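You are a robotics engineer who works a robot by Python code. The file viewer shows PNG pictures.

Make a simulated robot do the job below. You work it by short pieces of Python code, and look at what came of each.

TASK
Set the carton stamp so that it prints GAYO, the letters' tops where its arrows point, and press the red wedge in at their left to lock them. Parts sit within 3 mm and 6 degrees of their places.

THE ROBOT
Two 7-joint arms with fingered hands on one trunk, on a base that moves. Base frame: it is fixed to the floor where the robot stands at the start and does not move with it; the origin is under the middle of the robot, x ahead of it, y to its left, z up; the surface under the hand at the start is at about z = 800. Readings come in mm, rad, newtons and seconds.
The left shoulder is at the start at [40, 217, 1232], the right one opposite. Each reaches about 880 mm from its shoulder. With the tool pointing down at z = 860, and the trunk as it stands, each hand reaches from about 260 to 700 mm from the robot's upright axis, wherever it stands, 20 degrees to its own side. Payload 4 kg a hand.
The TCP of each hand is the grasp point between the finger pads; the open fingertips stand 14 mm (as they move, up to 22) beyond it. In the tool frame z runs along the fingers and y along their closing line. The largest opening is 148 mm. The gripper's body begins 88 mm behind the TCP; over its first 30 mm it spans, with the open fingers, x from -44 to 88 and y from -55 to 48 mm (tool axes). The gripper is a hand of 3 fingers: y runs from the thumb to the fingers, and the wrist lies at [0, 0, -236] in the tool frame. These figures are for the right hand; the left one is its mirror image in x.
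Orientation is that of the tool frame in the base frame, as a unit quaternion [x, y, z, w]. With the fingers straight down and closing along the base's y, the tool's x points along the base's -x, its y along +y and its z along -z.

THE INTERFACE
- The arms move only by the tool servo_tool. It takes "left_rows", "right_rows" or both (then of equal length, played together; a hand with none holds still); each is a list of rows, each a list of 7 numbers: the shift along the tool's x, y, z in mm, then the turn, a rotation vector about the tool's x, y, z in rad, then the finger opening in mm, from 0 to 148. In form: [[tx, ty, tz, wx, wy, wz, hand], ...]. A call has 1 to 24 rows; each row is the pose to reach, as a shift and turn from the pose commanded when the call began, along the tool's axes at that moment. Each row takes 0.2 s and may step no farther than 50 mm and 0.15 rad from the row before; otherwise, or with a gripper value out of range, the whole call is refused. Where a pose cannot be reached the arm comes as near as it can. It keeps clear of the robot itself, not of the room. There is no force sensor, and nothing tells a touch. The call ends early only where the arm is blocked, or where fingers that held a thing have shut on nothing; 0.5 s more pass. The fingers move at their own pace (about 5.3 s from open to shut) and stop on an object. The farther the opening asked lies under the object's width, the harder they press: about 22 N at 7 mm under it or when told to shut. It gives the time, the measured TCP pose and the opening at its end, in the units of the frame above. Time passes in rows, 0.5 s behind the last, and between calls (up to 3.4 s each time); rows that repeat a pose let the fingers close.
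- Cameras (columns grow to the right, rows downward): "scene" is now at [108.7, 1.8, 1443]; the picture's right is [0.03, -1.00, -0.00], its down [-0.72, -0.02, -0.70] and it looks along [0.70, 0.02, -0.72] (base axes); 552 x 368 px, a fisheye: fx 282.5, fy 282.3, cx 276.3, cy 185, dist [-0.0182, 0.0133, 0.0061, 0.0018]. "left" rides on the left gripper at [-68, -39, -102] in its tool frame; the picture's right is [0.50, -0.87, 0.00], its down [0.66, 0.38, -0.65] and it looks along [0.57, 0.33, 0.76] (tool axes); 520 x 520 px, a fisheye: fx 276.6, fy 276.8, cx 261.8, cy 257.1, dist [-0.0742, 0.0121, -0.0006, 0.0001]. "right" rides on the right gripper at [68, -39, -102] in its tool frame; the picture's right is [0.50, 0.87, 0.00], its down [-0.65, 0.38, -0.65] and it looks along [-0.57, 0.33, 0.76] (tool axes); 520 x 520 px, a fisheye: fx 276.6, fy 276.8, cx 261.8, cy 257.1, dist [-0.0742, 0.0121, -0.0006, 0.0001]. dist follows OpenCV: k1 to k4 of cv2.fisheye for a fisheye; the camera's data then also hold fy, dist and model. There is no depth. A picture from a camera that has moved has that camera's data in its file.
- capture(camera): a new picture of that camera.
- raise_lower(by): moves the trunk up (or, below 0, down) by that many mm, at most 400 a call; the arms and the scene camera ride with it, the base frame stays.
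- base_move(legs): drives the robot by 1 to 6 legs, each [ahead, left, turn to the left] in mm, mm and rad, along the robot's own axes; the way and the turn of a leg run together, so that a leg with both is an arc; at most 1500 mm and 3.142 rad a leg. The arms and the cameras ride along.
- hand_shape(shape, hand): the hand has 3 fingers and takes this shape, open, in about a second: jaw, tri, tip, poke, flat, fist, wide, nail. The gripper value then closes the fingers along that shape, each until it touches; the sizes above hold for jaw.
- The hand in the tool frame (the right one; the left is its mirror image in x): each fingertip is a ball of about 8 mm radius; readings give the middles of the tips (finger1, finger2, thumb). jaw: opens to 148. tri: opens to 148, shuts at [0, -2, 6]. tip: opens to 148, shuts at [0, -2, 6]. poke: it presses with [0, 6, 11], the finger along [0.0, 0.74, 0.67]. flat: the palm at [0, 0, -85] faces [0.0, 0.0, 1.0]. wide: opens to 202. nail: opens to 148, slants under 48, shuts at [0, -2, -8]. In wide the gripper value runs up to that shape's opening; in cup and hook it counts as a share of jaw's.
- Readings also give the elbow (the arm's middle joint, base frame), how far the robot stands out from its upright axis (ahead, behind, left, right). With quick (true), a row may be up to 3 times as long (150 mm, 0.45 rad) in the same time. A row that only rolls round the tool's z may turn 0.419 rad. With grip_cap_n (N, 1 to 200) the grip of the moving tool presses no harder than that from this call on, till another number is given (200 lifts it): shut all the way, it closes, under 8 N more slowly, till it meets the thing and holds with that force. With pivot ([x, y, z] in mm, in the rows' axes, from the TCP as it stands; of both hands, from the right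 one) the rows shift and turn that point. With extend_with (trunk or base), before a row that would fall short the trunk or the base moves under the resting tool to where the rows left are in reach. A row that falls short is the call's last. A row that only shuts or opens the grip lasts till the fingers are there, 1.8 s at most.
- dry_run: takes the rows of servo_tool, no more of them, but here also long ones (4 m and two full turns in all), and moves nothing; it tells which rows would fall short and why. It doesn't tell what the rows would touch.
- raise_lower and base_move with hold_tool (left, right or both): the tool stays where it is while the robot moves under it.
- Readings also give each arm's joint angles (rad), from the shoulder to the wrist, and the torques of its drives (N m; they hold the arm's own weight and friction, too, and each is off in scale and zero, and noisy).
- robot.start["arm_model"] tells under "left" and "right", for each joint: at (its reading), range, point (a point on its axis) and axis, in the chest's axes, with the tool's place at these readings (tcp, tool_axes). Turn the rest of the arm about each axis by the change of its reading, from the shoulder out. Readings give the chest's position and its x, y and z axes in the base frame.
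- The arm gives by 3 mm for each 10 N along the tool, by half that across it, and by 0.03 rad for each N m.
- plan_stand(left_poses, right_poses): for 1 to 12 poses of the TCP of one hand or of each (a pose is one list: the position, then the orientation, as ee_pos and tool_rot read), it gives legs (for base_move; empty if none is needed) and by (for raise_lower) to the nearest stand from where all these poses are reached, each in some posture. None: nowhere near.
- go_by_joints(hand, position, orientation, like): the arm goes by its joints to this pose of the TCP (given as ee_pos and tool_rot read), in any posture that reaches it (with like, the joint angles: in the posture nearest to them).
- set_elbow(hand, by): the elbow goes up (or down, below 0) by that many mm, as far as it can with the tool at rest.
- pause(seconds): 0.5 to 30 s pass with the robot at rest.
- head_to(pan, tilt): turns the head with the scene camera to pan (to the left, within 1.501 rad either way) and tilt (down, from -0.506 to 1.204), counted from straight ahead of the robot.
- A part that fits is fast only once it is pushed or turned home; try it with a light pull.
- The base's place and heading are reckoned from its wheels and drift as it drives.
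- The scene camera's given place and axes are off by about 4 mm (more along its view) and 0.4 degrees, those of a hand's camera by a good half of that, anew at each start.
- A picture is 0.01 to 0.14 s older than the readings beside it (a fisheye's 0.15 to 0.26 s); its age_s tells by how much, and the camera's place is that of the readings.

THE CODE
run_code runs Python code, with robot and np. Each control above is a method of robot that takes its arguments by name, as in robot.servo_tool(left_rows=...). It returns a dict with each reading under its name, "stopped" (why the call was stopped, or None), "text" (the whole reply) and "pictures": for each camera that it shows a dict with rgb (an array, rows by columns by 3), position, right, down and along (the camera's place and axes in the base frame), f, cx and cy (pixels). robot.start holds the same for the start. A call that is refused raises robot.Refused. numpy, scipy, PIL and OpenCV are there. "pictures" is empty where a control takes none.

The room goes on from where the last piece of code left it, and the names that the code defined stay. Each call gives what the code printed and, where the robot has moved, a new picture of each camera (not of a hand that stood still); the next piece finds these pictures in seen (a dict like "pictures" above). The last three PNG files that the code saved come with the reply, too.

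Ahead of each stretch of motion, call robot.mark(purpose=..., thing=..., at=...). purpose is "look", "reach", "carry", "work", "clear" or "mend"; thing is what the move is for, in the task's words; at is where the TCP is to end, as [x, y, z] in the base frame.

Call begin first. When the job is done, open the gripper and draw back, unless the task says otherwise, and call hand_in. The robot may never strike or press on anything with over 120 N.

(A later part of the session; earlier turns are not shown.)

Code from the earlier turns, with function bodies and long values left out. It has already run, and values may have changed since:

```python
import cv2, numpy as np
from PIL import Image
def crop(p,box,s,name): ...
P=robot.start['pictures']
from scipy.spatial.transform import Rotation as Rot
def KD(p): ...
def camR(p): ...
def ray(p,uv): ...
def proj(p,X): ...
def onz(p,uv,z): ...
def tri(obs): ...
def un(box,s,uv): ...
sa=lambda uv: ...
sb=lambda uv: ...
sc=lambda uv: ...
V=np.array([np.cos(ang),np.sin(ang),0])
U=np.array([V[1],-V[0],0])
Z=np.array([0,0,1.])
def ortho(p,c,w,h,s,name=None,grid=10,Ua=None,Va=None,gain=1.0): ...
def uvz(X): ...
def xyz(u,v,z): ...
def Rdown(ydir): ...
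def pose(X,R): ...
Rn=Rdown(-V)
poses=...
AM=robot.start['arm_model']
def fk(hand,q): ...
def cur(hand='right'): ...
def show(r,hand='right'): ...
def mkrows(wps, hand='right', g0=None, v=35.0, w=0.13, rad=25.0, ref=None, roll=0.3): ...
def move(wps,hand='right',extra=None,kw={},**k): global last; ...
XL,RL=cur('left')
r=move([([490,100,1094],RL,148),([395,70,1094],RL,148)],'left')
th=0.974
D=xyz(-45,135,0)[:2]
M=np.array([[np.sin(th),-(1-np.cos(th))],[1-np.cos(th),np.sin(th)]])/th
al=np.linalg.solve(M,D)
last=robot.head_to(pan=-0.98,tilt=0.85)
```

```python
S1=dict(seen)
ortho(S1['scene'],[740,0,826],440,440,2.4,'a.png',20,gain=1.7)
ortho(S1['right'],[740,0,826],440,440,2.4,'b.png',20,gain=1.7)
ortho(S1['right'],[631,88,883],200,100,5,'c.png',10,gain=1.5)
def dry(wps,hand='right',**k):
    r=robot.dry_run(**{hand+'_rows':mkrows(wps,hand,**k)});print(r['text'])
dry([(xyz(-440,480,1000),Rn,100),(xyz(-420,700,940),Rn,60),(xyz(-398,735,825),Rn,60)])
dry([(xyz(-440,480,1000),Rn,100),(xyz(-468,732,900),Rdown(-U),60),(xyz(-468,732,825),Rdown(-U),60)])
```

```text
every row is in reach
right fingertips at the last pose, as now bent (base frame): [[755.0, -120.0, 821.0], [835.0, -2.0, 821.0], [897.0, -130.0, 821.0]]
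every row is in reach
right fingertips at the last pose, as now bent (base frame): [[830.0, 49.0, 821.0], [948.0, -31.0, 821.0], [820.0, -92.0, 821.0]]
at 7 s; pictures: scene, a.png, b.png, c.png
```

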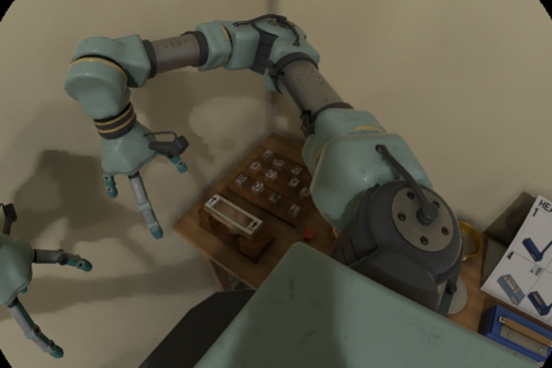

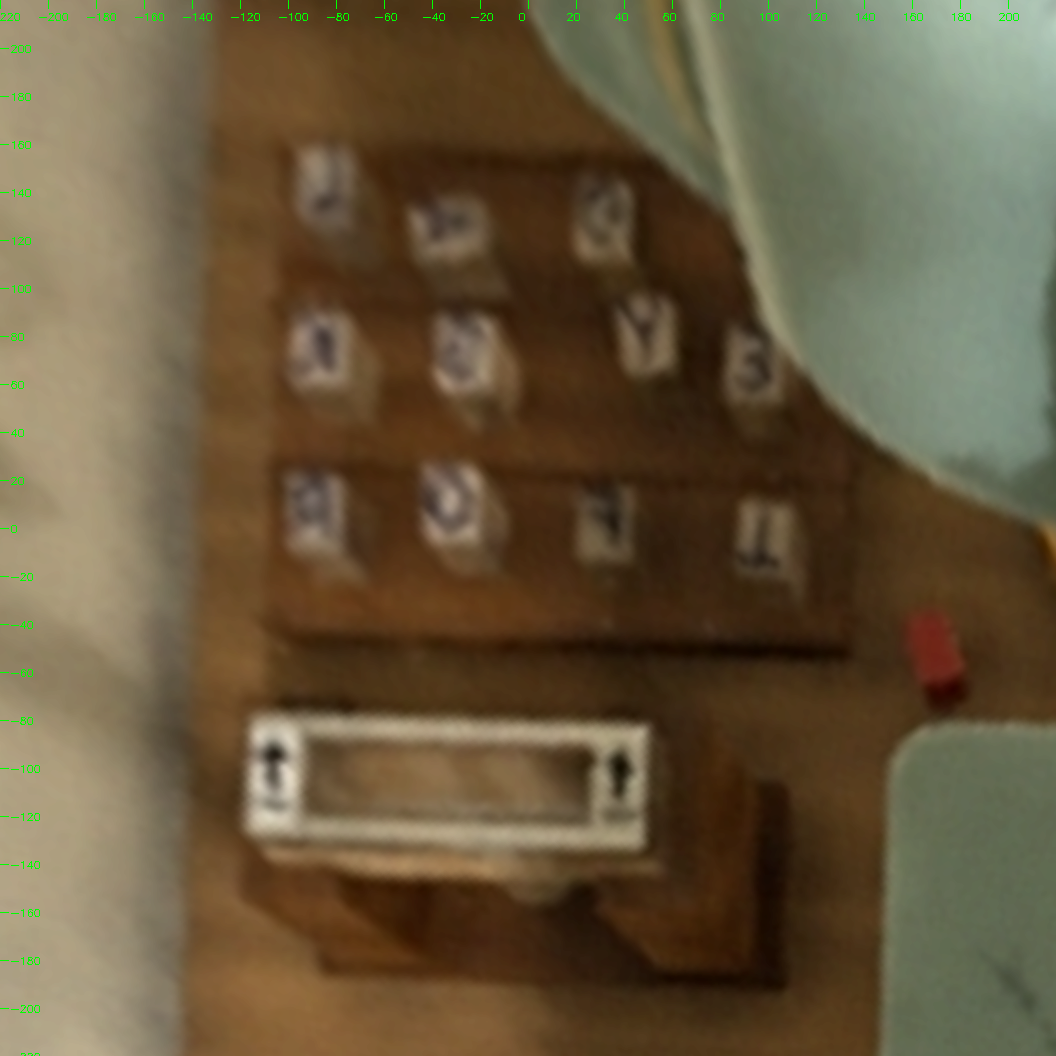

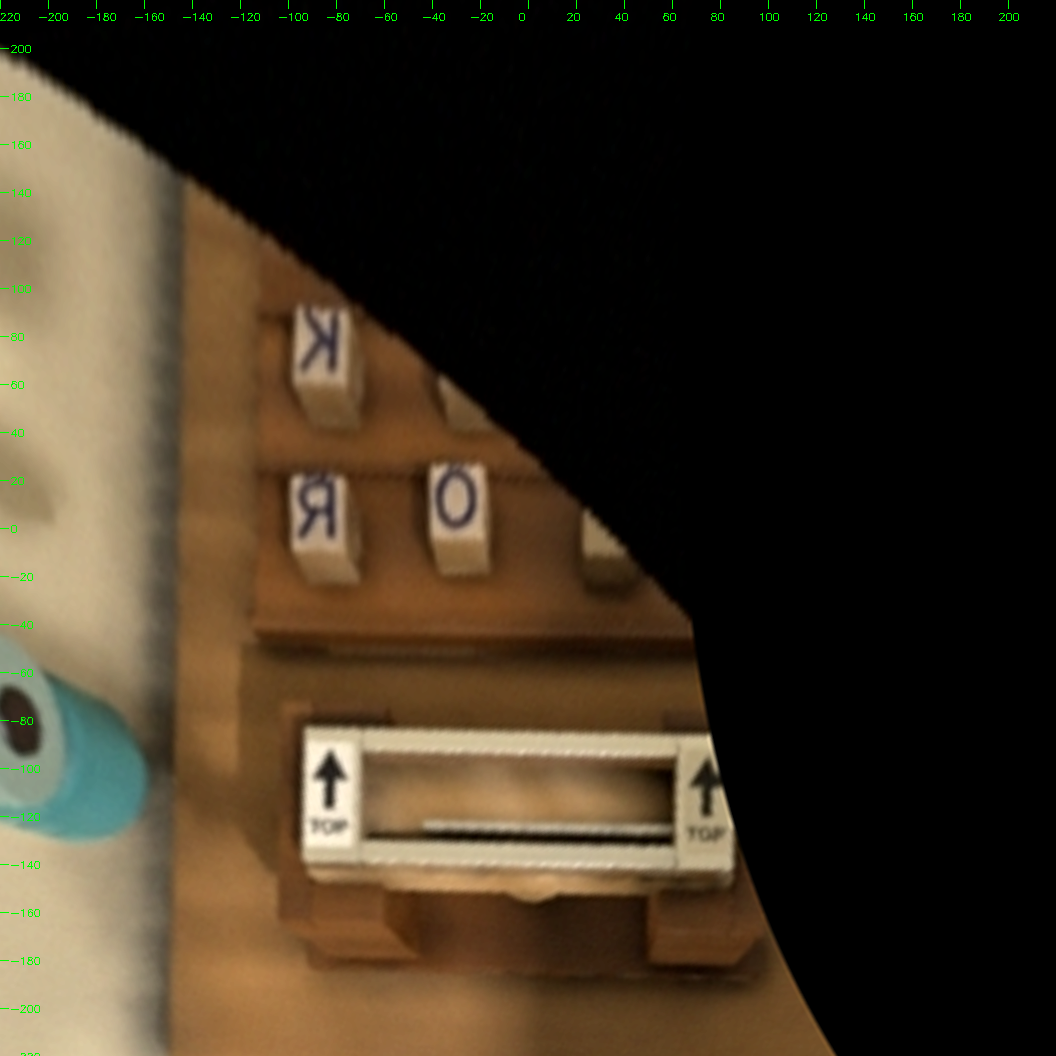

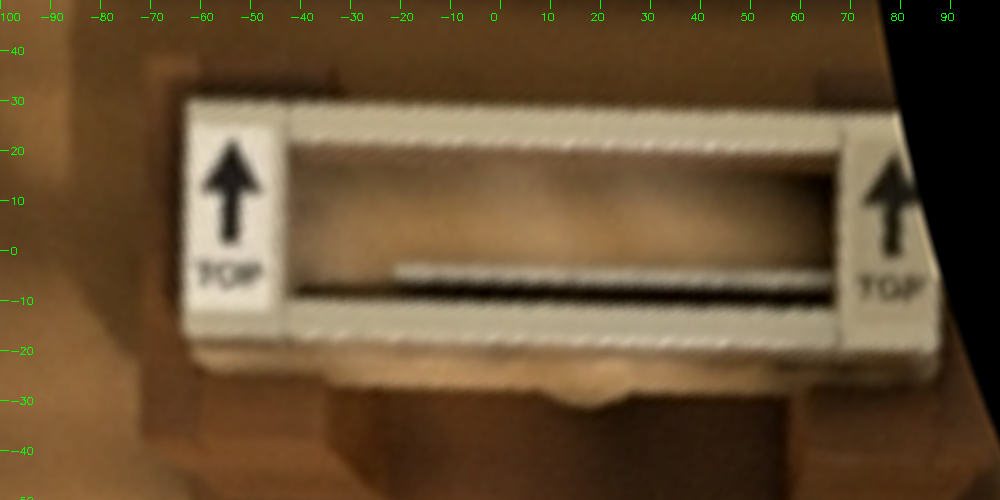

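```python
ang=np.radians(-35.4); V=np.array([np.cos(ang),np.sin(ang),0]); U=np.array([V[1],-V[0],0]); Rn=Rdown(-V)
print(uvz(np.array([631,88,883])+12.5*U+5*V))
robot.mark(purpose='reach',thing='letter G',at=xyz(-400,735,825).tolist())
r=move([(xyz(-435,495,975),Rn,100)],g0=148,v=30)
```

```text
[-424.76  468.37  883.  ]
t 10.3 stop None uvz [-433.41  491.62  979.8 ] yaw 0.02 tilt [ 0.05 -0.15] gap 99.2 tips [[50.0, 29.0, 6.0], [-49.7, 29.1, 6.2], [1.0, -57.3, 5.6]]
   q [1.48, 1.255, -1.513, 2.143, -2.22, 1.897, 1.852] tq [10.59, 0.44, 5.52, -0.15, 0.13, 0.03, -0.04] elbow [-232.76  686.6  1220.7 ] chest [141.0, -34.6, 1230.9]
at 10 s; pictures: scene, right
```

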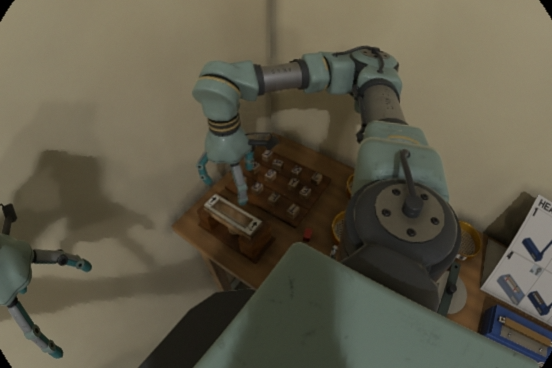

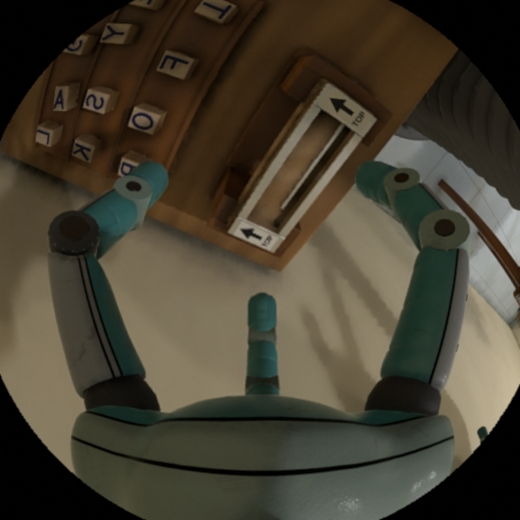

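```python
def cap(cam='right',n=4):
    ps=[robot.capture(camera=cam) for i in range(n)]
    p=dict(ps[-1]['pictures'][cam]); p['rgb']=np.mean([q['pictures'][cam]['rgb'].astype(float) for q in ps],0).round().astype(np.uint8); return p
print(robot.capture(camera='right')['text'])
C2=cap(); print(uvz(C2['position']),uvz(seen['right']['position']))
ortho(C2,xyz(-420,670,826),280,240,4,'a.png',20,gain=1.7)
ortho(C2,xyz(-425,468,883),180,100,6,'b.png',10,gain=1.5)
crop(C2,(200,40,400,280),4.5,'c.png')
```

```text
taken
[-365.9   531.62 1079.7 ] [-365.9   531.62 1079.7 ]
at 10 s; pictures: a.png, b.png, c.png
```

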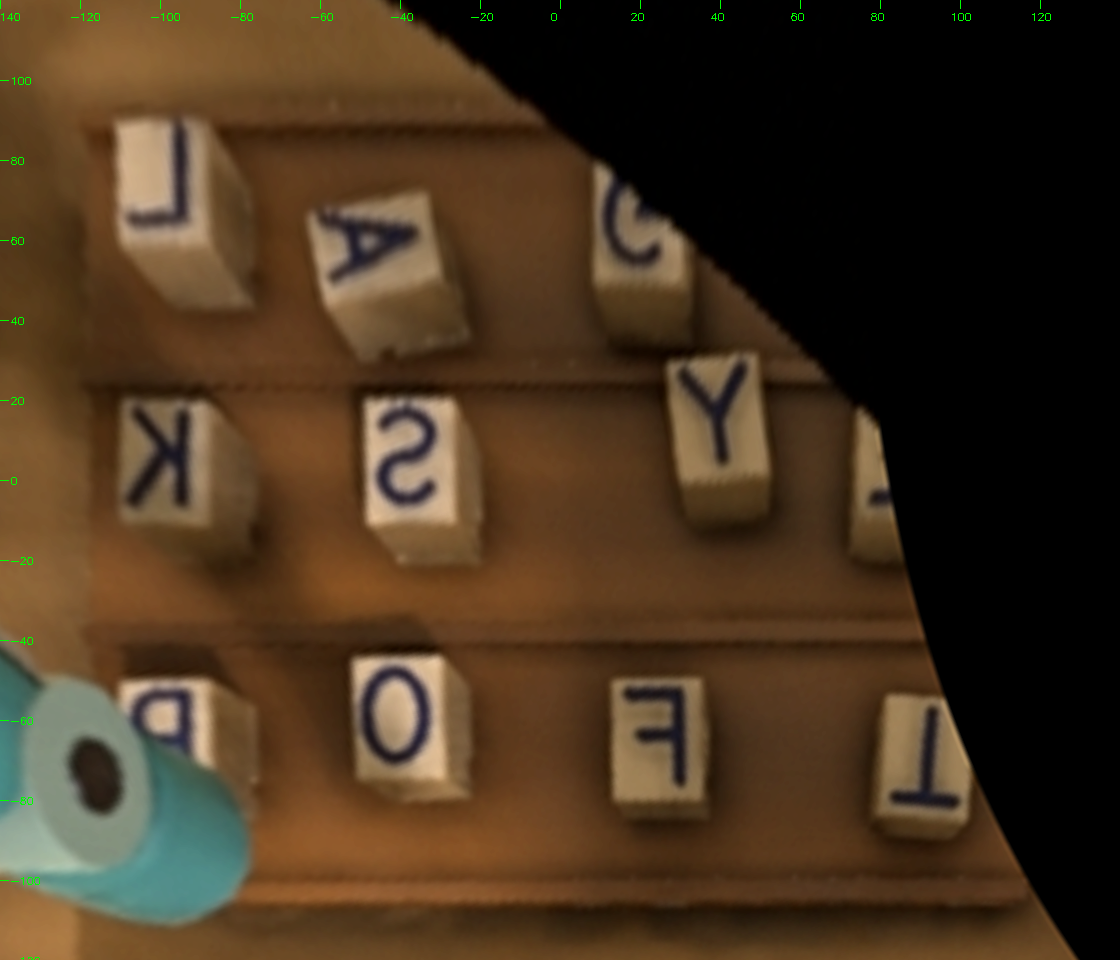

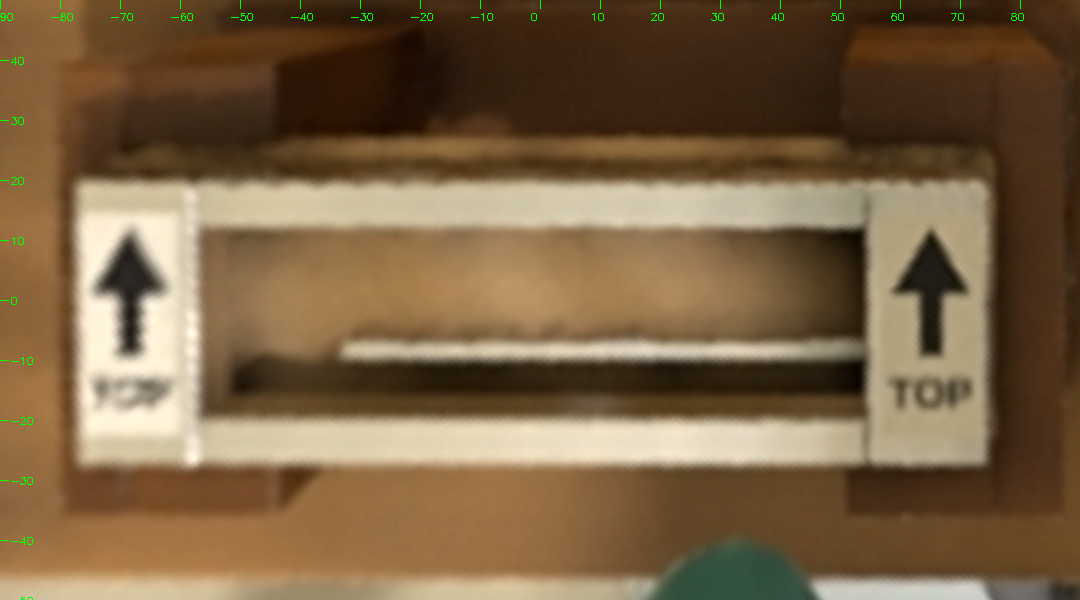

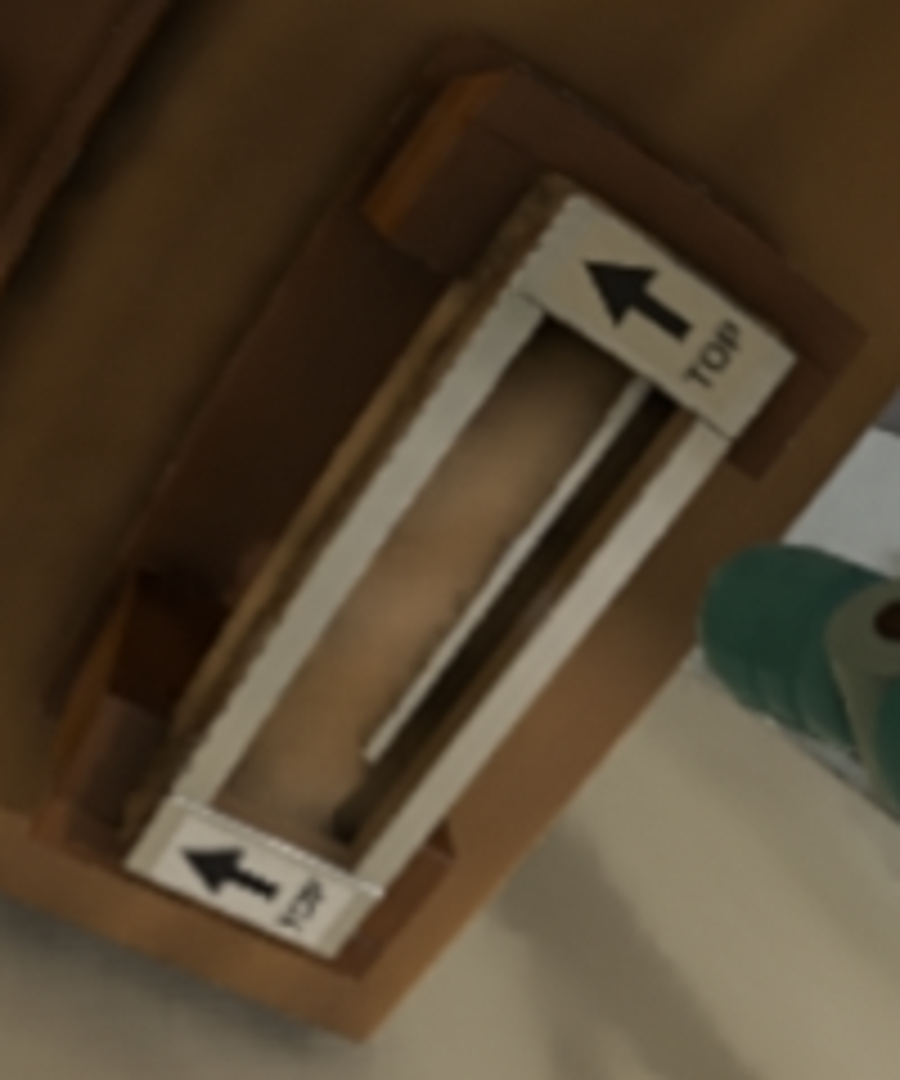

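```python
def tipsW(r,hand='right'):
    X=np.array(r[hand+'_ee_pos']);R=Rot.from_quat(r[hand+'_tool_rot']).as_matrix()
    return X+np.array(r[hand+'_fingertips'])@R.T
def sph(p,c,rad=8,n=48):
    d=c-p['position'];L=np.linalg.norm(d);d=d/L;a=np.cross(d,[0.3,0.2,1]);a/=np.linalg.norm(a);b=np.cross(d,a)
    t=np.linspace(0,2*np.pi,n);rr=rad*L/np.sqrt(L*L-rad*rad)
    return c+rr*(np.cos(t)[:,None]*a+np.sin(t)[:,None]*b)
def overlay(p,polys,box,s,name=None,gain=1.4,col=(255,0,0),dots=False):
    im=Image.fromarray(p['rgb']).crop(box); im=np.array(im.resize((int(im.width*s),int(im.height*s)),Image.BICUBIC))
    im=np.clip(im*float(gain),0,255).astype(np.uint8)
    for Q in polys:
        uv=(proj(p,Q)-np.array(box[:2])+.5)*s-.5
        if dots:
            for a in uv: cv2.circle(im,(int(round(a[0])),int(round(a[1]))),1,col,-1)
        else: cv2.polylines(im,[np.round(uv*16).astype(np.int32)],False,col,1,cv2.LINE_AA,4)
    if name: Image.fromarray(im).save(name)
    return im
rows=[]
R2=last
for p,r in [(P['right'],robot.start),(C2,last)]:
    X=np.array(r['right_ee_pos']);R=Rot.from_quat(r['right_tool_rot']).as_matrix()
    print(R.T@(p['position']-X),(R.T@camR(p)).T.round(4).tolist())
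    ims=[]
    for c in tipsW(r):
        uv=proj(p,c).round().astype(int)
        ims.append(overlay(p,[sph(p,c)],(uv[0]-35,uv[1]-35,uv[0]+35,uv[1]+35),5.5,dots=True))
    rows.append(np.hstack(ims))
Image.fromarray(np.vstack(rows)).save('a.png')
print(robot.capture(camera='right').keys())
```

```text
[  67.1   -41.3  -100.87] [[0.4987, 0.8668, 0.0012], [-0.6542, 0.3773, -0.6555], [-0.5686, 0.3261, 0.7552]]
[ 67.61 -39.71 -99.95] [[0.5002, 0.8659, 0.0017], [-0.6568, 0.3807, -0.6509], [-0.5642, 0.3245, 0.7592]]
dict_keys(['stopped', 'text', 'taken', 'pictures'])
at 10 s; pictures: a.png
```

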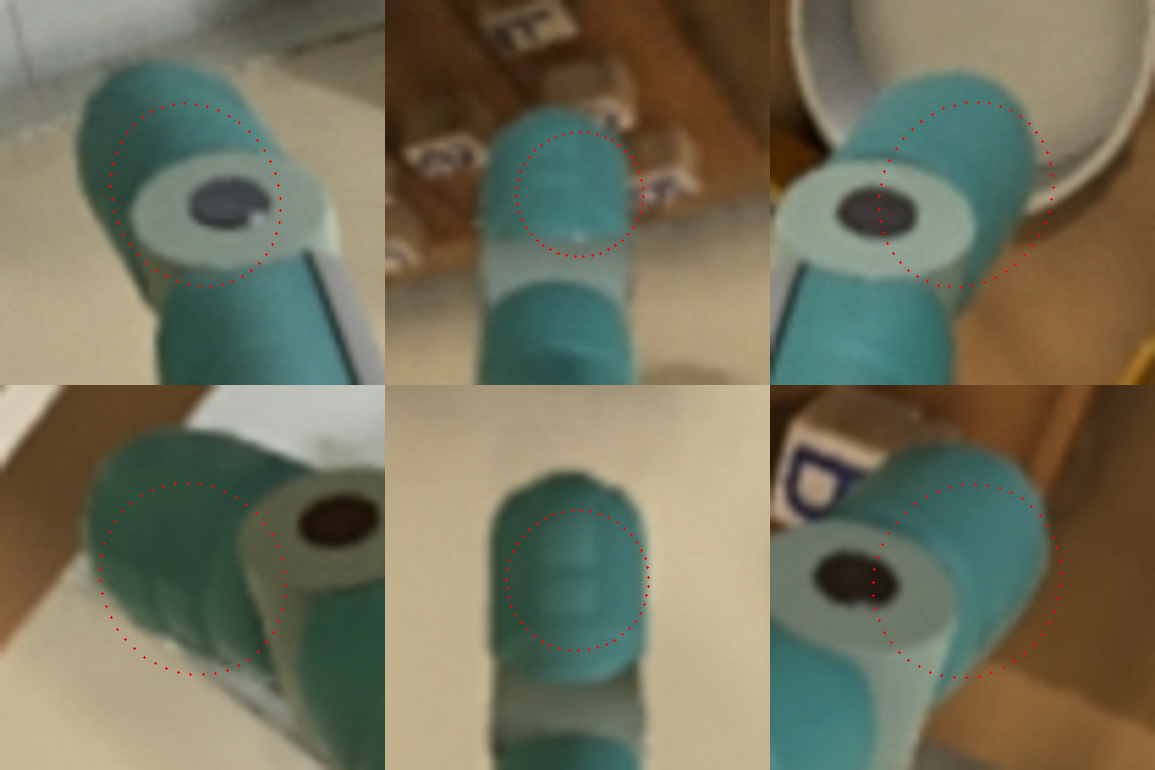

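```python
r=move([(xyz(-415,630,945),Rn,70),(xyz(-400,733,880),Rn,46)],g0=100,v=28)
C3=cap();R3=last
X=np.array(r['right_ee_pos']);R=Rot.from_quat(r['right_tool_rot']).as_matrix()
print(R.T@(C3['position']-X),(R.T@camR(C3)).T.round(4).tolist(),uvz(C3['position']))
ortho(C3,xyz(-420,670,826),280,240,4,'a.png',20,gain=1.7)
crop(C3,(0,0,520,520),2,'b.png')
```

```text
t 13.0 stop None uvz [-401.65  736.25  877.6 ] yaw 0.02 tilt [-0.1   0.05] gap 44.4 tips [[25.9, 14.9, 6.1], [-26.5, 14.5, 5.5], [-0.4, -29.5, 6.4]]
   q [1.222, 1.517, -1.581, 1.55, -1.997, 1.433, 1.197] tq [7.04, 5.02, 5.33, -0.44, -0.02, -0.05, 0.1] elbow [-135.66  712.05 1212.6 ] chest [141.0, -34.4, 1229.7]
[  68.3   -40.27 -101.38] [[0.4988, 0.8667, 0.0006], [-0.6562, 0.3781, -0.6531], [-0.5663, 0.3253, 0.7573]] [-333.17  776.44  978.9 ]
at 13 s; pictures: scene, right, a.png, b.png
```

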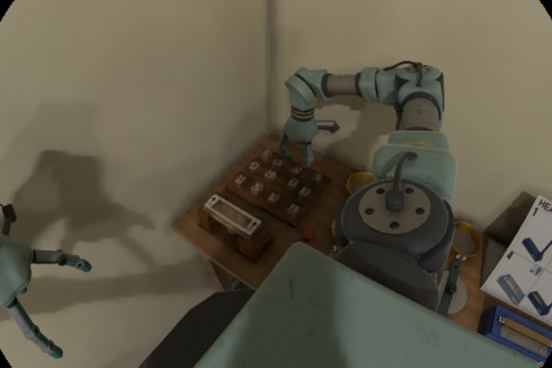

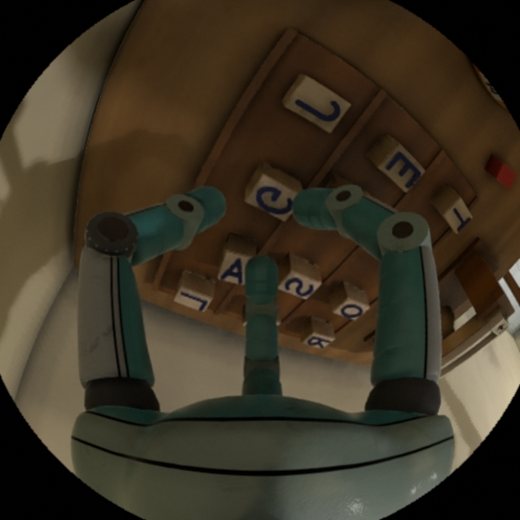

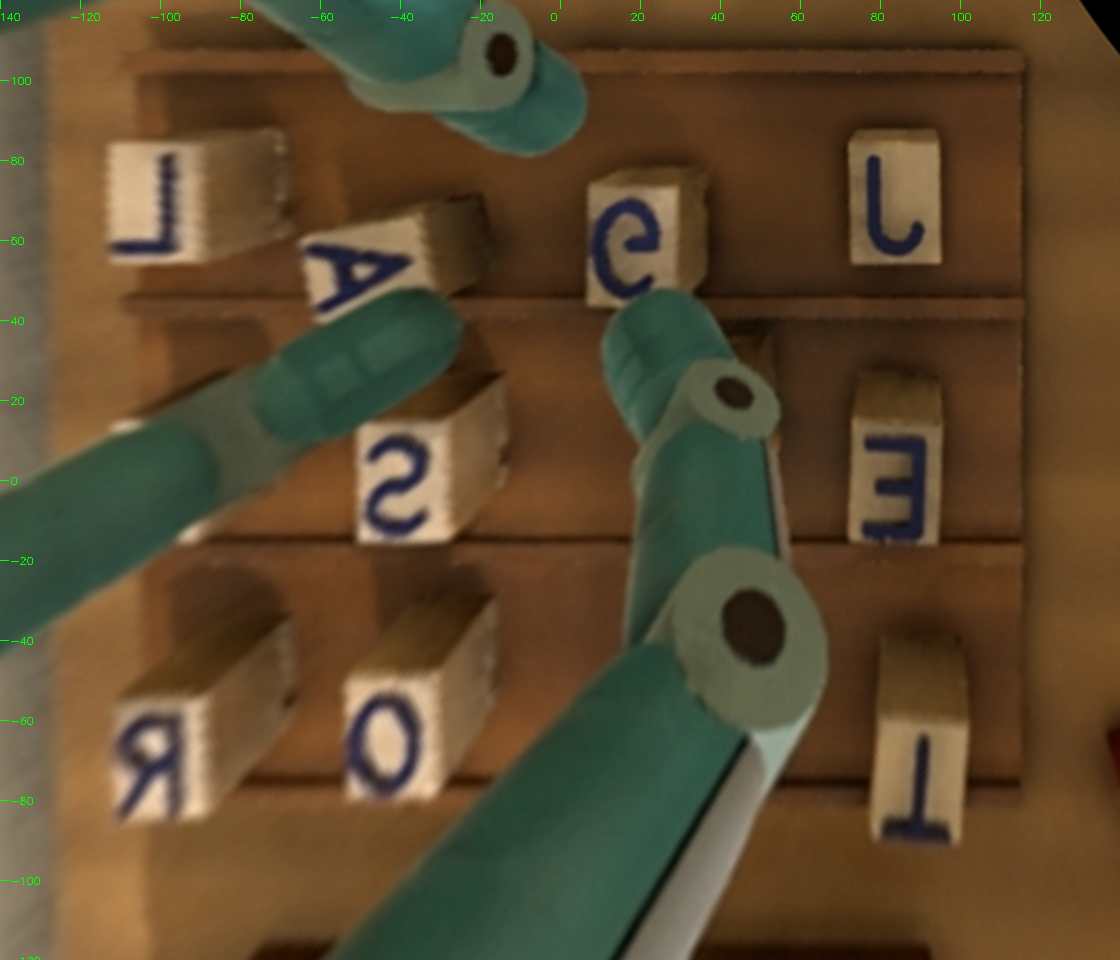

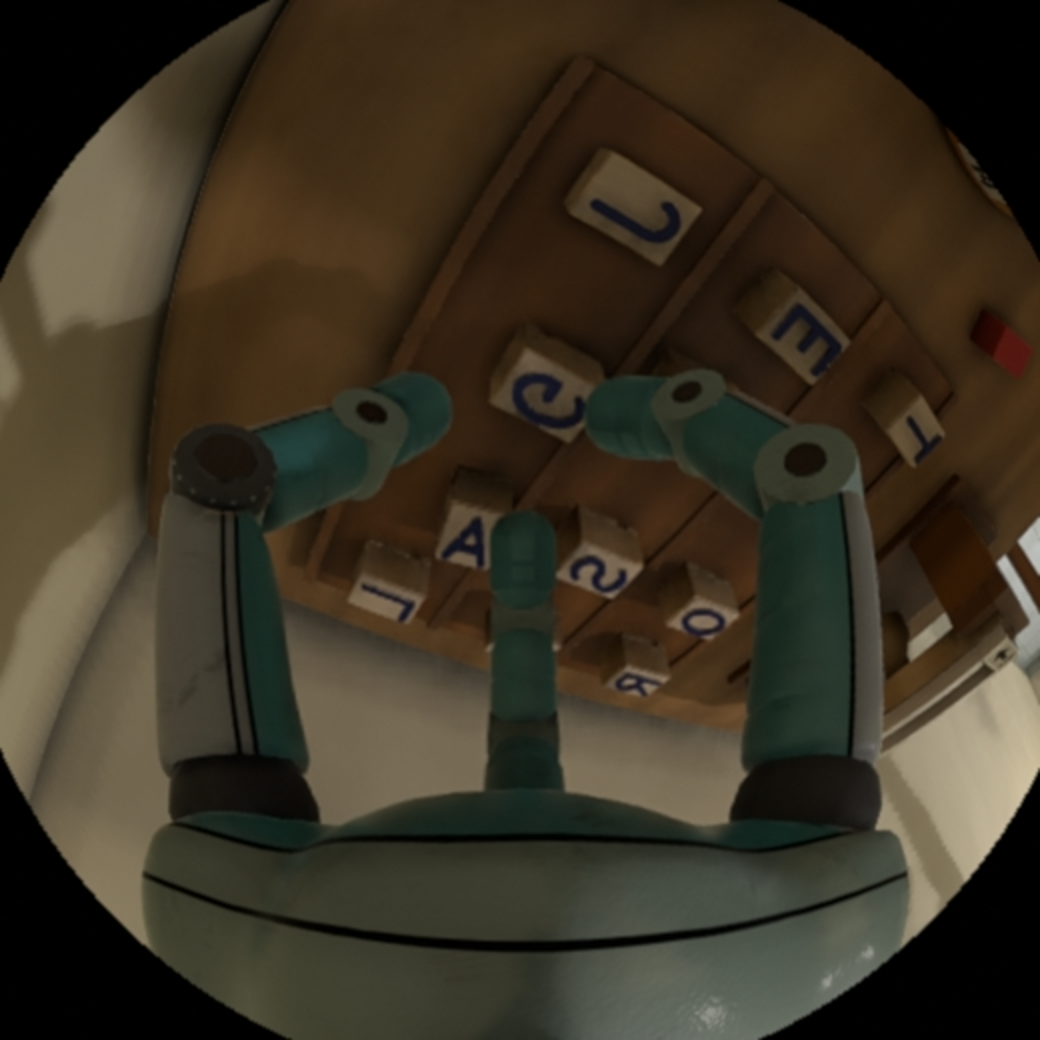

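```python
from scipy.optimize import least_squares
from scipy.ndimage import map_coordinates, gaussian_filter
def Rz(a): return Rot.from_rotvec([0,0,np.radians(a)]).as_matrix()
UV=np.array([U,V,Z]).T
def boxpts(c,yaw,w=22,l=30,h=24,tilt=(0,0)):
    # c: centre of top face (u,v,z); returns top 4 and bottom 4 in base frame
    L=np.array([[-w/2,-l/2,0],[w/2,-l/2,0],[w/2,l/2,0],[-w/2,l/2,0]]);L=np.vstack([L,L-[0,0,h]])
    Rm=Rot.from_rotvec(np.radians([tilt[0],tilt[1],0])).as_matrix()@Rz(yaw)
    return (np.array(c)+L@Rm.T)@UV.T
FACES=[(0,1,2,3),(0,4,5,1),(1,5,6,2),(2,6,7,3),(3,7,4,0)]
def visedges(p,B):
    c=B.mean(0);E=set()
    for f in FACES:
        m=B[list(f)].mean(0);n=m-c;n/=np.linalg.norm(n);d=p['position']-m;d/=np.linalg.norm(d)
        if n@d>0.1:
            for i in range(4): E.add(tuple(sorted((f[i],f[(i+1)%4]))))
    return sorted(E)
def boxpolys(p,B): return [np.linspace(B[i],B[j],8) for i,j in visedges(p,B)]
def around(p,X,h):
    uv=proj(p,X).round().astype(int); return (int(uv[0]-h),int(uv[1]-h),int(uv[0]+h),int(uv[1]+h))
BL={'G':[-400.5,730.5,0],'A':[-464.5,725,-80],'Y':[-380,683,6],'O':[-459,610,1.5],'S':[-456,673.5,1],'J':[-336,741.5,0],'E':[-336,671,0],'T':[-330,600,-3],'L':[-517,741,0],'F':[-395,604,0],'K':[-517,673,0],'R':[-517,604,0]}
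out=[]
for p,ks in [(C3,'GAOJ'),(C2,'YAOS')]:
    ims=[]
    for k in ks:
        b=BL[k];B=boxpts([b[0],b[1],830],b[2],h=28)
        ims.append(overlay(p,boxpolys(p,B),around(p,B.mean(0),40),4,dots=True,gain=1.8))
    out.append(np.hstack(ims))
Image.fromarray(np.vstack(out)).save('a.png')
overlay(C3,[sph(C3,c) for c in tipsW(R3)],(170,150,370,330),5.5,'b.png',dots=True,gain=1.7)
Image.fromarray(np.hstack([overlay(C3,[],(475,145,520,195),8,gain=2.2),overlay(P['right'],[],(220,215,265,265),8,gain=1.5),overlay(P['left'],[],(365,0,410,50),8,gain=1.5)])).save('c.png')
```

```text
at 13 s; pictures: a.png, b.png, c.png
```

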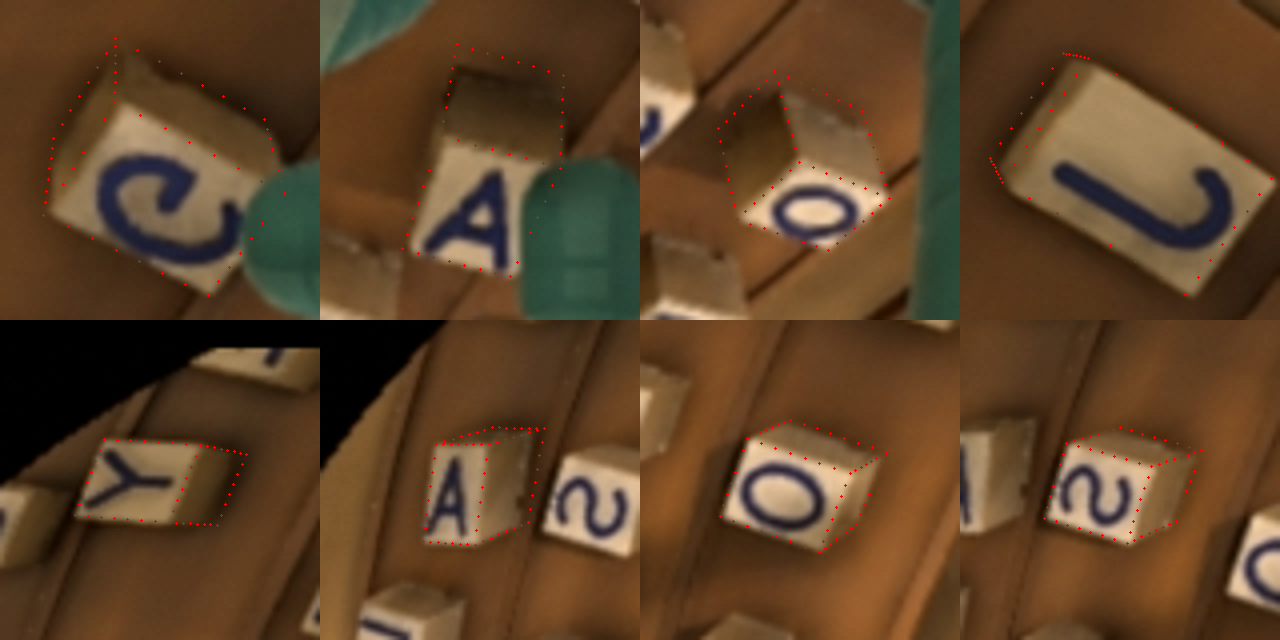

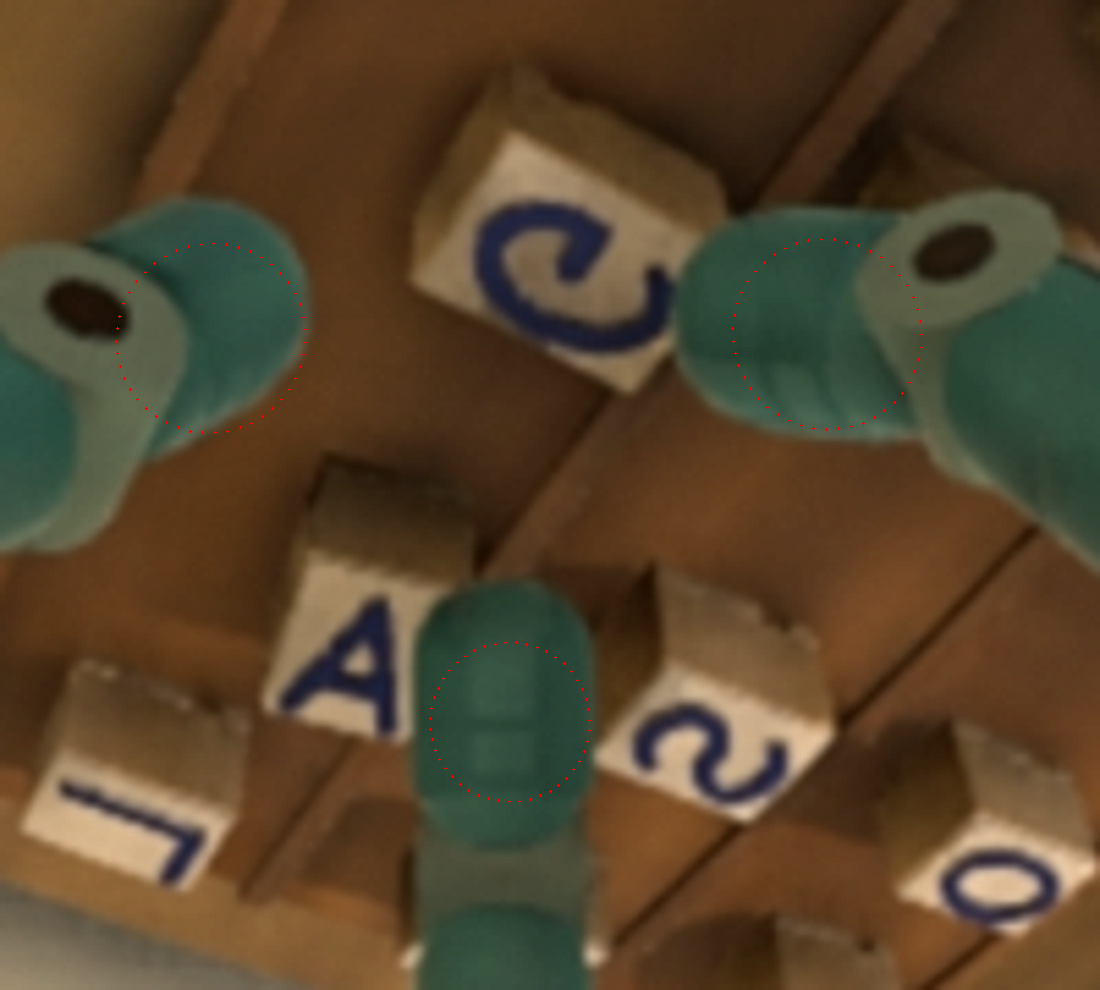

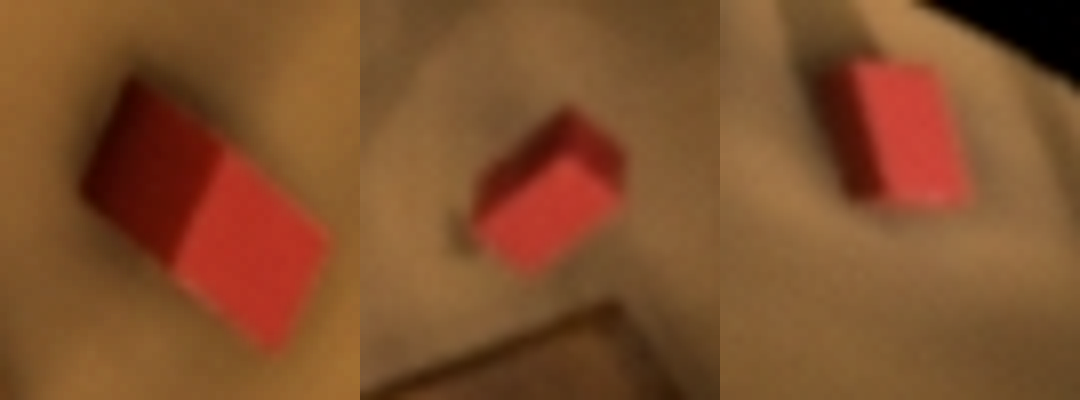

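```python
CAMt=np.array([68,-39.3,-101.5]); CAMR=camR({'right':[.5,.866,0],'down':[-.6555,.3784,-.6536],'along':[-.566,.3268,.7569]})
def toolof(p):
    R=camR(p)@CAMR.T; return np.array(p['position'])-R@CAMt,R
def adj(p,m,n=np.zeros(6)):
    X,R=toolof(p);q=dict(p);Rc=Rot.from_rotvec(n[3:]).as_matrix()@R@Rot.from_rotvec(m[3:]).as_matrix()@CAMR
    q['position']=np.array(p['position'])+R@m[:3]+n[:3];q['right'],q['down'],q['along']=Rc.T;return q
def teal(p):
    a=gaussian_filter(p['rgb'].astype(float),(.7,.7,0)); return cv2.dilate((a[...,1]>a[...,0]*1.03).astype(np.uint8),np.ones((5,5)))>0
def findedges(p,A,B,win=2.5,step=2.,thr=3.,trim=.12,occ=None):
    if 'sm' not in p: p['sm']=gaussian_filter(p['rgb'].astype(float),(.5,.5,0)); p['teal']=teal(p); a=p['sm']; p['blue']=cv2.dilate((a[...,2]>a[...,0]*1.02).astype(np.uint8),np.ones((3,3)))>0
    n=int(np.linalg.norm(proj(p,A)-proj(p,B))/step);out=[]
    for t in np.linspace(trim,1-trim,max(n,2)):
        X=A+t*(B-A);uv=proj(p,X);d=proj(p,X+.01*(B-A))-uv;d/=np.linalg.norm(d);nn=np.array([-d[1],d[0]])
        if not(5<uv[0]<514 and 5<uv[1]<390) or np.hypot(uv[0]-260,uv[1]-260)>275: continue
        if occ is not None and occ(X): continue
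        s=np.arange(-win-.5,win+.51,.25);Q=uv+s[:,None]*nn
        if p['teal'][int(uv[1]+.5),int(uv[0]+.5)]: continue
        pr=np.mean([np.stack([map_coordinates(p['sm'][...,c],[Q[:,1]+o*d[1],Q[:,0]+o*d[0]],order=1) for c in range(3)],1) for o in(-1,0,1)],0)
        g=np.linalg.norm(pr[4:]-pr[:-4],axis=1);ss=s[2:-2];i=g.argmax()
        if g[i]<thr or i in(0,len(g)-1): continue
        w=np.clip(g-.6*g[i],0,None)*(abs(ss-ss[i])<1.3);e=uv+nn*(w@ss/w.sum())
        if p['blue'][int(e[1]+.5),int(e[0]+.5)]: continue
        out.append((t,e,nn,min(1,g[i]/15)))
    return out
def stampsegs(s):
    u,v,z,yaw,L,W,Lo,Wo=s; f=lambda a,b,c=0:UV@(np.array([u,v,z])+Rz(yaw)@[a,b,c])
    return [(f(-L/2,W/2),f(L/2,W/2)),(f(-L/2,-W/2),f(L/2,-W/2)),(f(-L/2,-W/2),f(-L/2,W/2)),(f(L/2,-W/2),f(L/2,W/2)),
            (f(-Lo/2,Wo/2),f(Lo/2,Wo/2)),(f(-Lo/2,-Wo/2),f(Lo/2,-Wo/2)),(f(-Lo/2,-Wo/2),f(-Lo/2,Wo/2)),(f(Lo/2,-Wo/2),f(Lo/2,Wo/2))]
VIEWS=[(S1['right'],'ORK#'),(C2,'LAKSYOF#'),(C3,'GAOJSELTR')]
par={'m':np.zeros(6),'dim':np.array([830.,22,30,25]),'#':np.array([-426,464.3,883,0,111.5,31.7,152,47.5])}
for k in BL: par[k]=np.array(BL[k],float)
def segs(par,k,p,E=None):
    if k=='#': return stampsegs(par['#']),None
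    d=par['dim'];B=boxpts([par[k][0],par[k][1],d[0]],par[k][2],d[1],d[2],d[3]);E=E or visedges(p,B)
    return [(B[i],B[j]) for i,j in E],E
def bundle(par,VIEWS,wins=(3,2,1.5),m0=np.zeros(6),ms=np.array([2,2,2,.005,.005,.005])):
    for i in range(len(VIEWS)): par.setdefault('n%d'%i,np.zeros(6))
    keys=list(par);sz=np.cumsum([0]+[len(par[k]) for k in keys])
    unp=lambda x:{k:x[sz[i]:sz[i+1]] for i,k in enumerate(keys)}
    for win in wins:
        obs=[]
        for i,(p,ks) in enumerate(VIEWS):
            q=adj(p,par['m'],par['n%d'%i])
            for k in ks:
                S,E=segs(par,k,q);o=[(j,)+e for j,(A,B) in enumerate(S) for e in findedges(q,A,B,win)]
                if o: obs.append((i,k,E)+tuple(np.array(a) for a in zip(*o)))
        x0=np.concatenate([par[k] for k in keys])
        def res(x):
            pr=unp(x);qs=[adj(p,pr['m'],pr['n%d'%i]) for i,(p,_) in enumerate(VIEWS)];r=[]
            for i,k,E,j,t,e,nn,w in obs:
                S=np.array(segs(pr,k,qs[i],E)[0]);X=S[j,0]+t[:,None]*(S[j,1]-S[j,0])
                a=((proj(qs[i],X)-e)*nn).sum(1)/.35; r.append(w*np.sign(a)*np.sqrt(np.log1p(a*a))*.6)
            r.append((pr['m']-m0)/ms)
            for i in range(len(VIEWS)): r.append(pr['n%d'%i]/[.6,.6,.6,.002,.002,.002])
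            r.append((x-x0)*1e-2);return np.concatenate(r)
        s=least_squares(res,x0,x_scale='jac',max_nfev=12);par=unp(s.x)
    print('cost',s.cost,len(s.fun));return par
par=bundle(par,VIEWS)
for k in par: print(k,par[k] if k[0] not in 'mn' else (par[k][:3],np.degrees(par[k][3:])))
```

```text
cost 92.95279015314672 1918
m (array([-0.01, -0.01, -0.01]), array([-0.32, -0.09, -0.08]))
dim [830.06  22.09  29.92  22.04]
# [-425.44  464.66  887.96   -0.02  108.82   31.16  148.3    46.14]
G [-400.17  728.16   -0.97]
A [-464.89  722.4   -78.66]
Y [-381.07  680.85    7.11]
O [-459.23  607.6     2.22]
S [-456.33  670.41    1.34]
J [-336.12  744.04    1.31]
E [-335.76  670.63   -2.25]
T [-329.86  597.02   -4.19]
L [-516.65  738.61    1.17]
F [-395.7   602.43    0.77]
K [-516.51  670.2    -1.23]
R [-515.99  602.31    2.7 ]
n0 (array([-0.17, -0.06,  0.11]), array([ 0.02, -0.07,  0.07]))
n1 (array([ 0.35,  0.17, -0.25]), array([ 0.04,  0.05, -0.09]))
n2 (array([-0.18, -0.11,  0.14]), array([-0.01,  0.06,  0.04]))
at 13 s; pictures: none, as the robot has not moved
```

```python
def tipsil(p,c0,a0,a1):
    a=gaussian_filter(p['rgb'].astype(float),(.5,.5,0));f=(a[...,1]-a[...,0]);pts=[]
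    for t in np.radians(np.linspace(a0,a1,25)):
        d=np.array([np.cos(t),-np.sin(t)]);s=np.arange(8,28,.25);Q=np.array(c0)+s[:,None]*d
        pr=map_coordinates(f,[Q[:,1],Q[:,0]],order=1);g=pr[:-6]-pr[6:];i=g.argmax();w=np.clip(g-.6*g[i],0,None)*(abs(np.arange(len(g))-i)<6)
        pts.append(np.array(c0)+d*(w@s[3:-3]/w.sum()))
    return np.array(pts)
TS=[(P['right'],82,[((415,161),60,190),((262,329),0,180),((108,161),-10,120)]),
    (C2,57.6,[((374,179),80,220),((262,307),0,180),((150,180),-40,100)]),
    (C3,30.1,[((312,208),95,255),((261,272),0,180),((207,206),-60,110)])]
FD=np.array([[.866,.5,0],[-.866,.5,0],[0,-1,0]])
SIL=[[tipsil(p,*a) for a in aa] for p,r,aa in TS]
def toolcam(m):
    q=dict(C3);q['position']=CAMt+m[:3];q['right'],q['down'],q['along']=(Rot.from_rotvec(m[3:]).as_matrix()@CAMR).T;return q
def res(x):
    m=np.r_[x[:2],0,par['m'][3:]];q=toolcam(m);r=[]
    for i,(p,rr,aa) in enumerate(TS):
        for j in range(3):
            c=FD[j]*(rr+x[3+2*i])+[0,0,6+x[4+2*i]]
            for uv in SIL[i][j]:
                o,d=ray(q,uv);r.append(np.linalg.norm(np.cross(c-o,d))-x[2])
    return np.array(r)
s=least_squares(res,[0,0,8,0,0,0,0,0,0],loss='soft_l1',f_scale=.3);print(s.x,np.std(s.fun));print(s.fun.reshape(9,25)[:,::3])
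```

```text
[ -68.    39.3    0.   -82.  -107.5  -57.6 -107.5  -30.1 -107.5] 6.975456038434416e-07
[[ 0. -0. -0. -0. -0. -0. -0.  0.  0.]
 [ 0.  0.  0. -0. -0. -0. -0.  0.  0.]
 [ 0.  0. -0. -0. -0. -0. -0. -0. -0.]
 [-0. -0. -0. -0. -0. -0.  0.  0.  0.]
 [ 0.  0. -0. -0. -0. -0. -0. -0.  0.]
 [ 0.  0.  0. -0. -0. -0. -0. -0. -0.]
 [ 0.  0. -0. -0. -0. -0. -0.  0.  0.]
 [ 0.  0. -0. -0. -0. -0. -0.  0.  0.]
 [ 0. -0. -0. -0. -0. -0.  0.  0.  0.]]
at 13 s; pictures: none, as the robot has not moved
```

```python
def res(x):
    m=np.r_[x[:2],0,par['m'][3:]];q=toolcam(m);r=[]
    for i,(p,rr,aa) in enumerate(TS):
        for j in range(3):
            c=FD[j]*(rr+x[3+2*i])+[0,0,6+x[4+2*i]]
            for uv in SIL[i][j]:
                o,d=ray(q,uv);r.append((np.linalg.norm(np.cross(c-o,d))-x[2])/np.linalg.norm(c-o)*276)
    return np.r_[r,(x[0]*.866-x[1]*.5)*10]
s=least_squares(res,[0,0,8,0,0,0,0,0,0],loss='soft_l1',f_scale=.5);print(s.x,np.std(s.fun));print(s.fun[:-1].reshape(9,25)[:,::3])
x=s.x;q0=toolcam(np.r_[x[:2],0,par['m'][3:]]);rows=[]
for i,(p,rr,aa) in enumerate(TS):
    q=dict(q0);q['rgb']=p['rgb'];ims=[]
    for j in range(3):
        c=FD[j]*(rr+x[3+2*i])+[0,0,6+x[4+2*i]]
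        ims.append(overlay(q,[sph(q,c,x[2])],around(q,c,35),5,dots=True))
    rows.append(np.hstack(ims))
Image.fromarray(np.vstack(rows)).save('a.png')
ims=[]
for i,box in [(0,(90,0,230,140)),(1,(210,70,400,260))]:
    q=adj(VIEWS[i][0],par['m'],par['n%d'%i]);ims.append(overlay(q,[np.linspace(a,b,14) for a,b in stampsegs(par['#'])],box,665/(box[2]-box[0]),dots=True))
Image.fromarray(np.hstack(ims)).save('b.png')
```

```text
[-0.06 -0.1   9.1   2.05  2.37  2.4   2.76 -2.47  2.4 ] 1.1600530576929242
[[ 1.    0.27 -0.13  0.11 -0.1   0.24 -0.19 -0.08 -0.5 ]
 [ 0.43  1.09  1.03  0.63  0.5   0.22 -0.01 -0.17 -0.16]
 [ 0.08 -0.22 -0.22 -0.08 -0.11 -0.5  -0.83 -0.63  0.21]
 [-0.43 -0.07  0.13 -0.02 -0.53 -0.72 -0.3  -1.38 -1.19]
 [ 0.57  0.86  0.98  0.34  0.61  0.09  0.07 -0.73 -0.94]
 [ 0.23  0.24  0.16  0.07  0.32  0.04 -0.52 -0.67 -0.65]
 [-0.51 -0.06  0.46  0.68  0.54  1.32  1.67  1.63  1.28]
 [-0.07  0.21  0.53  0.42 -0.28 -0.25  0.55  0.16 -0.21]
 [-2.77 -4.08 -3.87 -3.64 -2.32 -0.94  0.28  2.01  4.01]]
at 13 s; pictures: a.png, b.png
```

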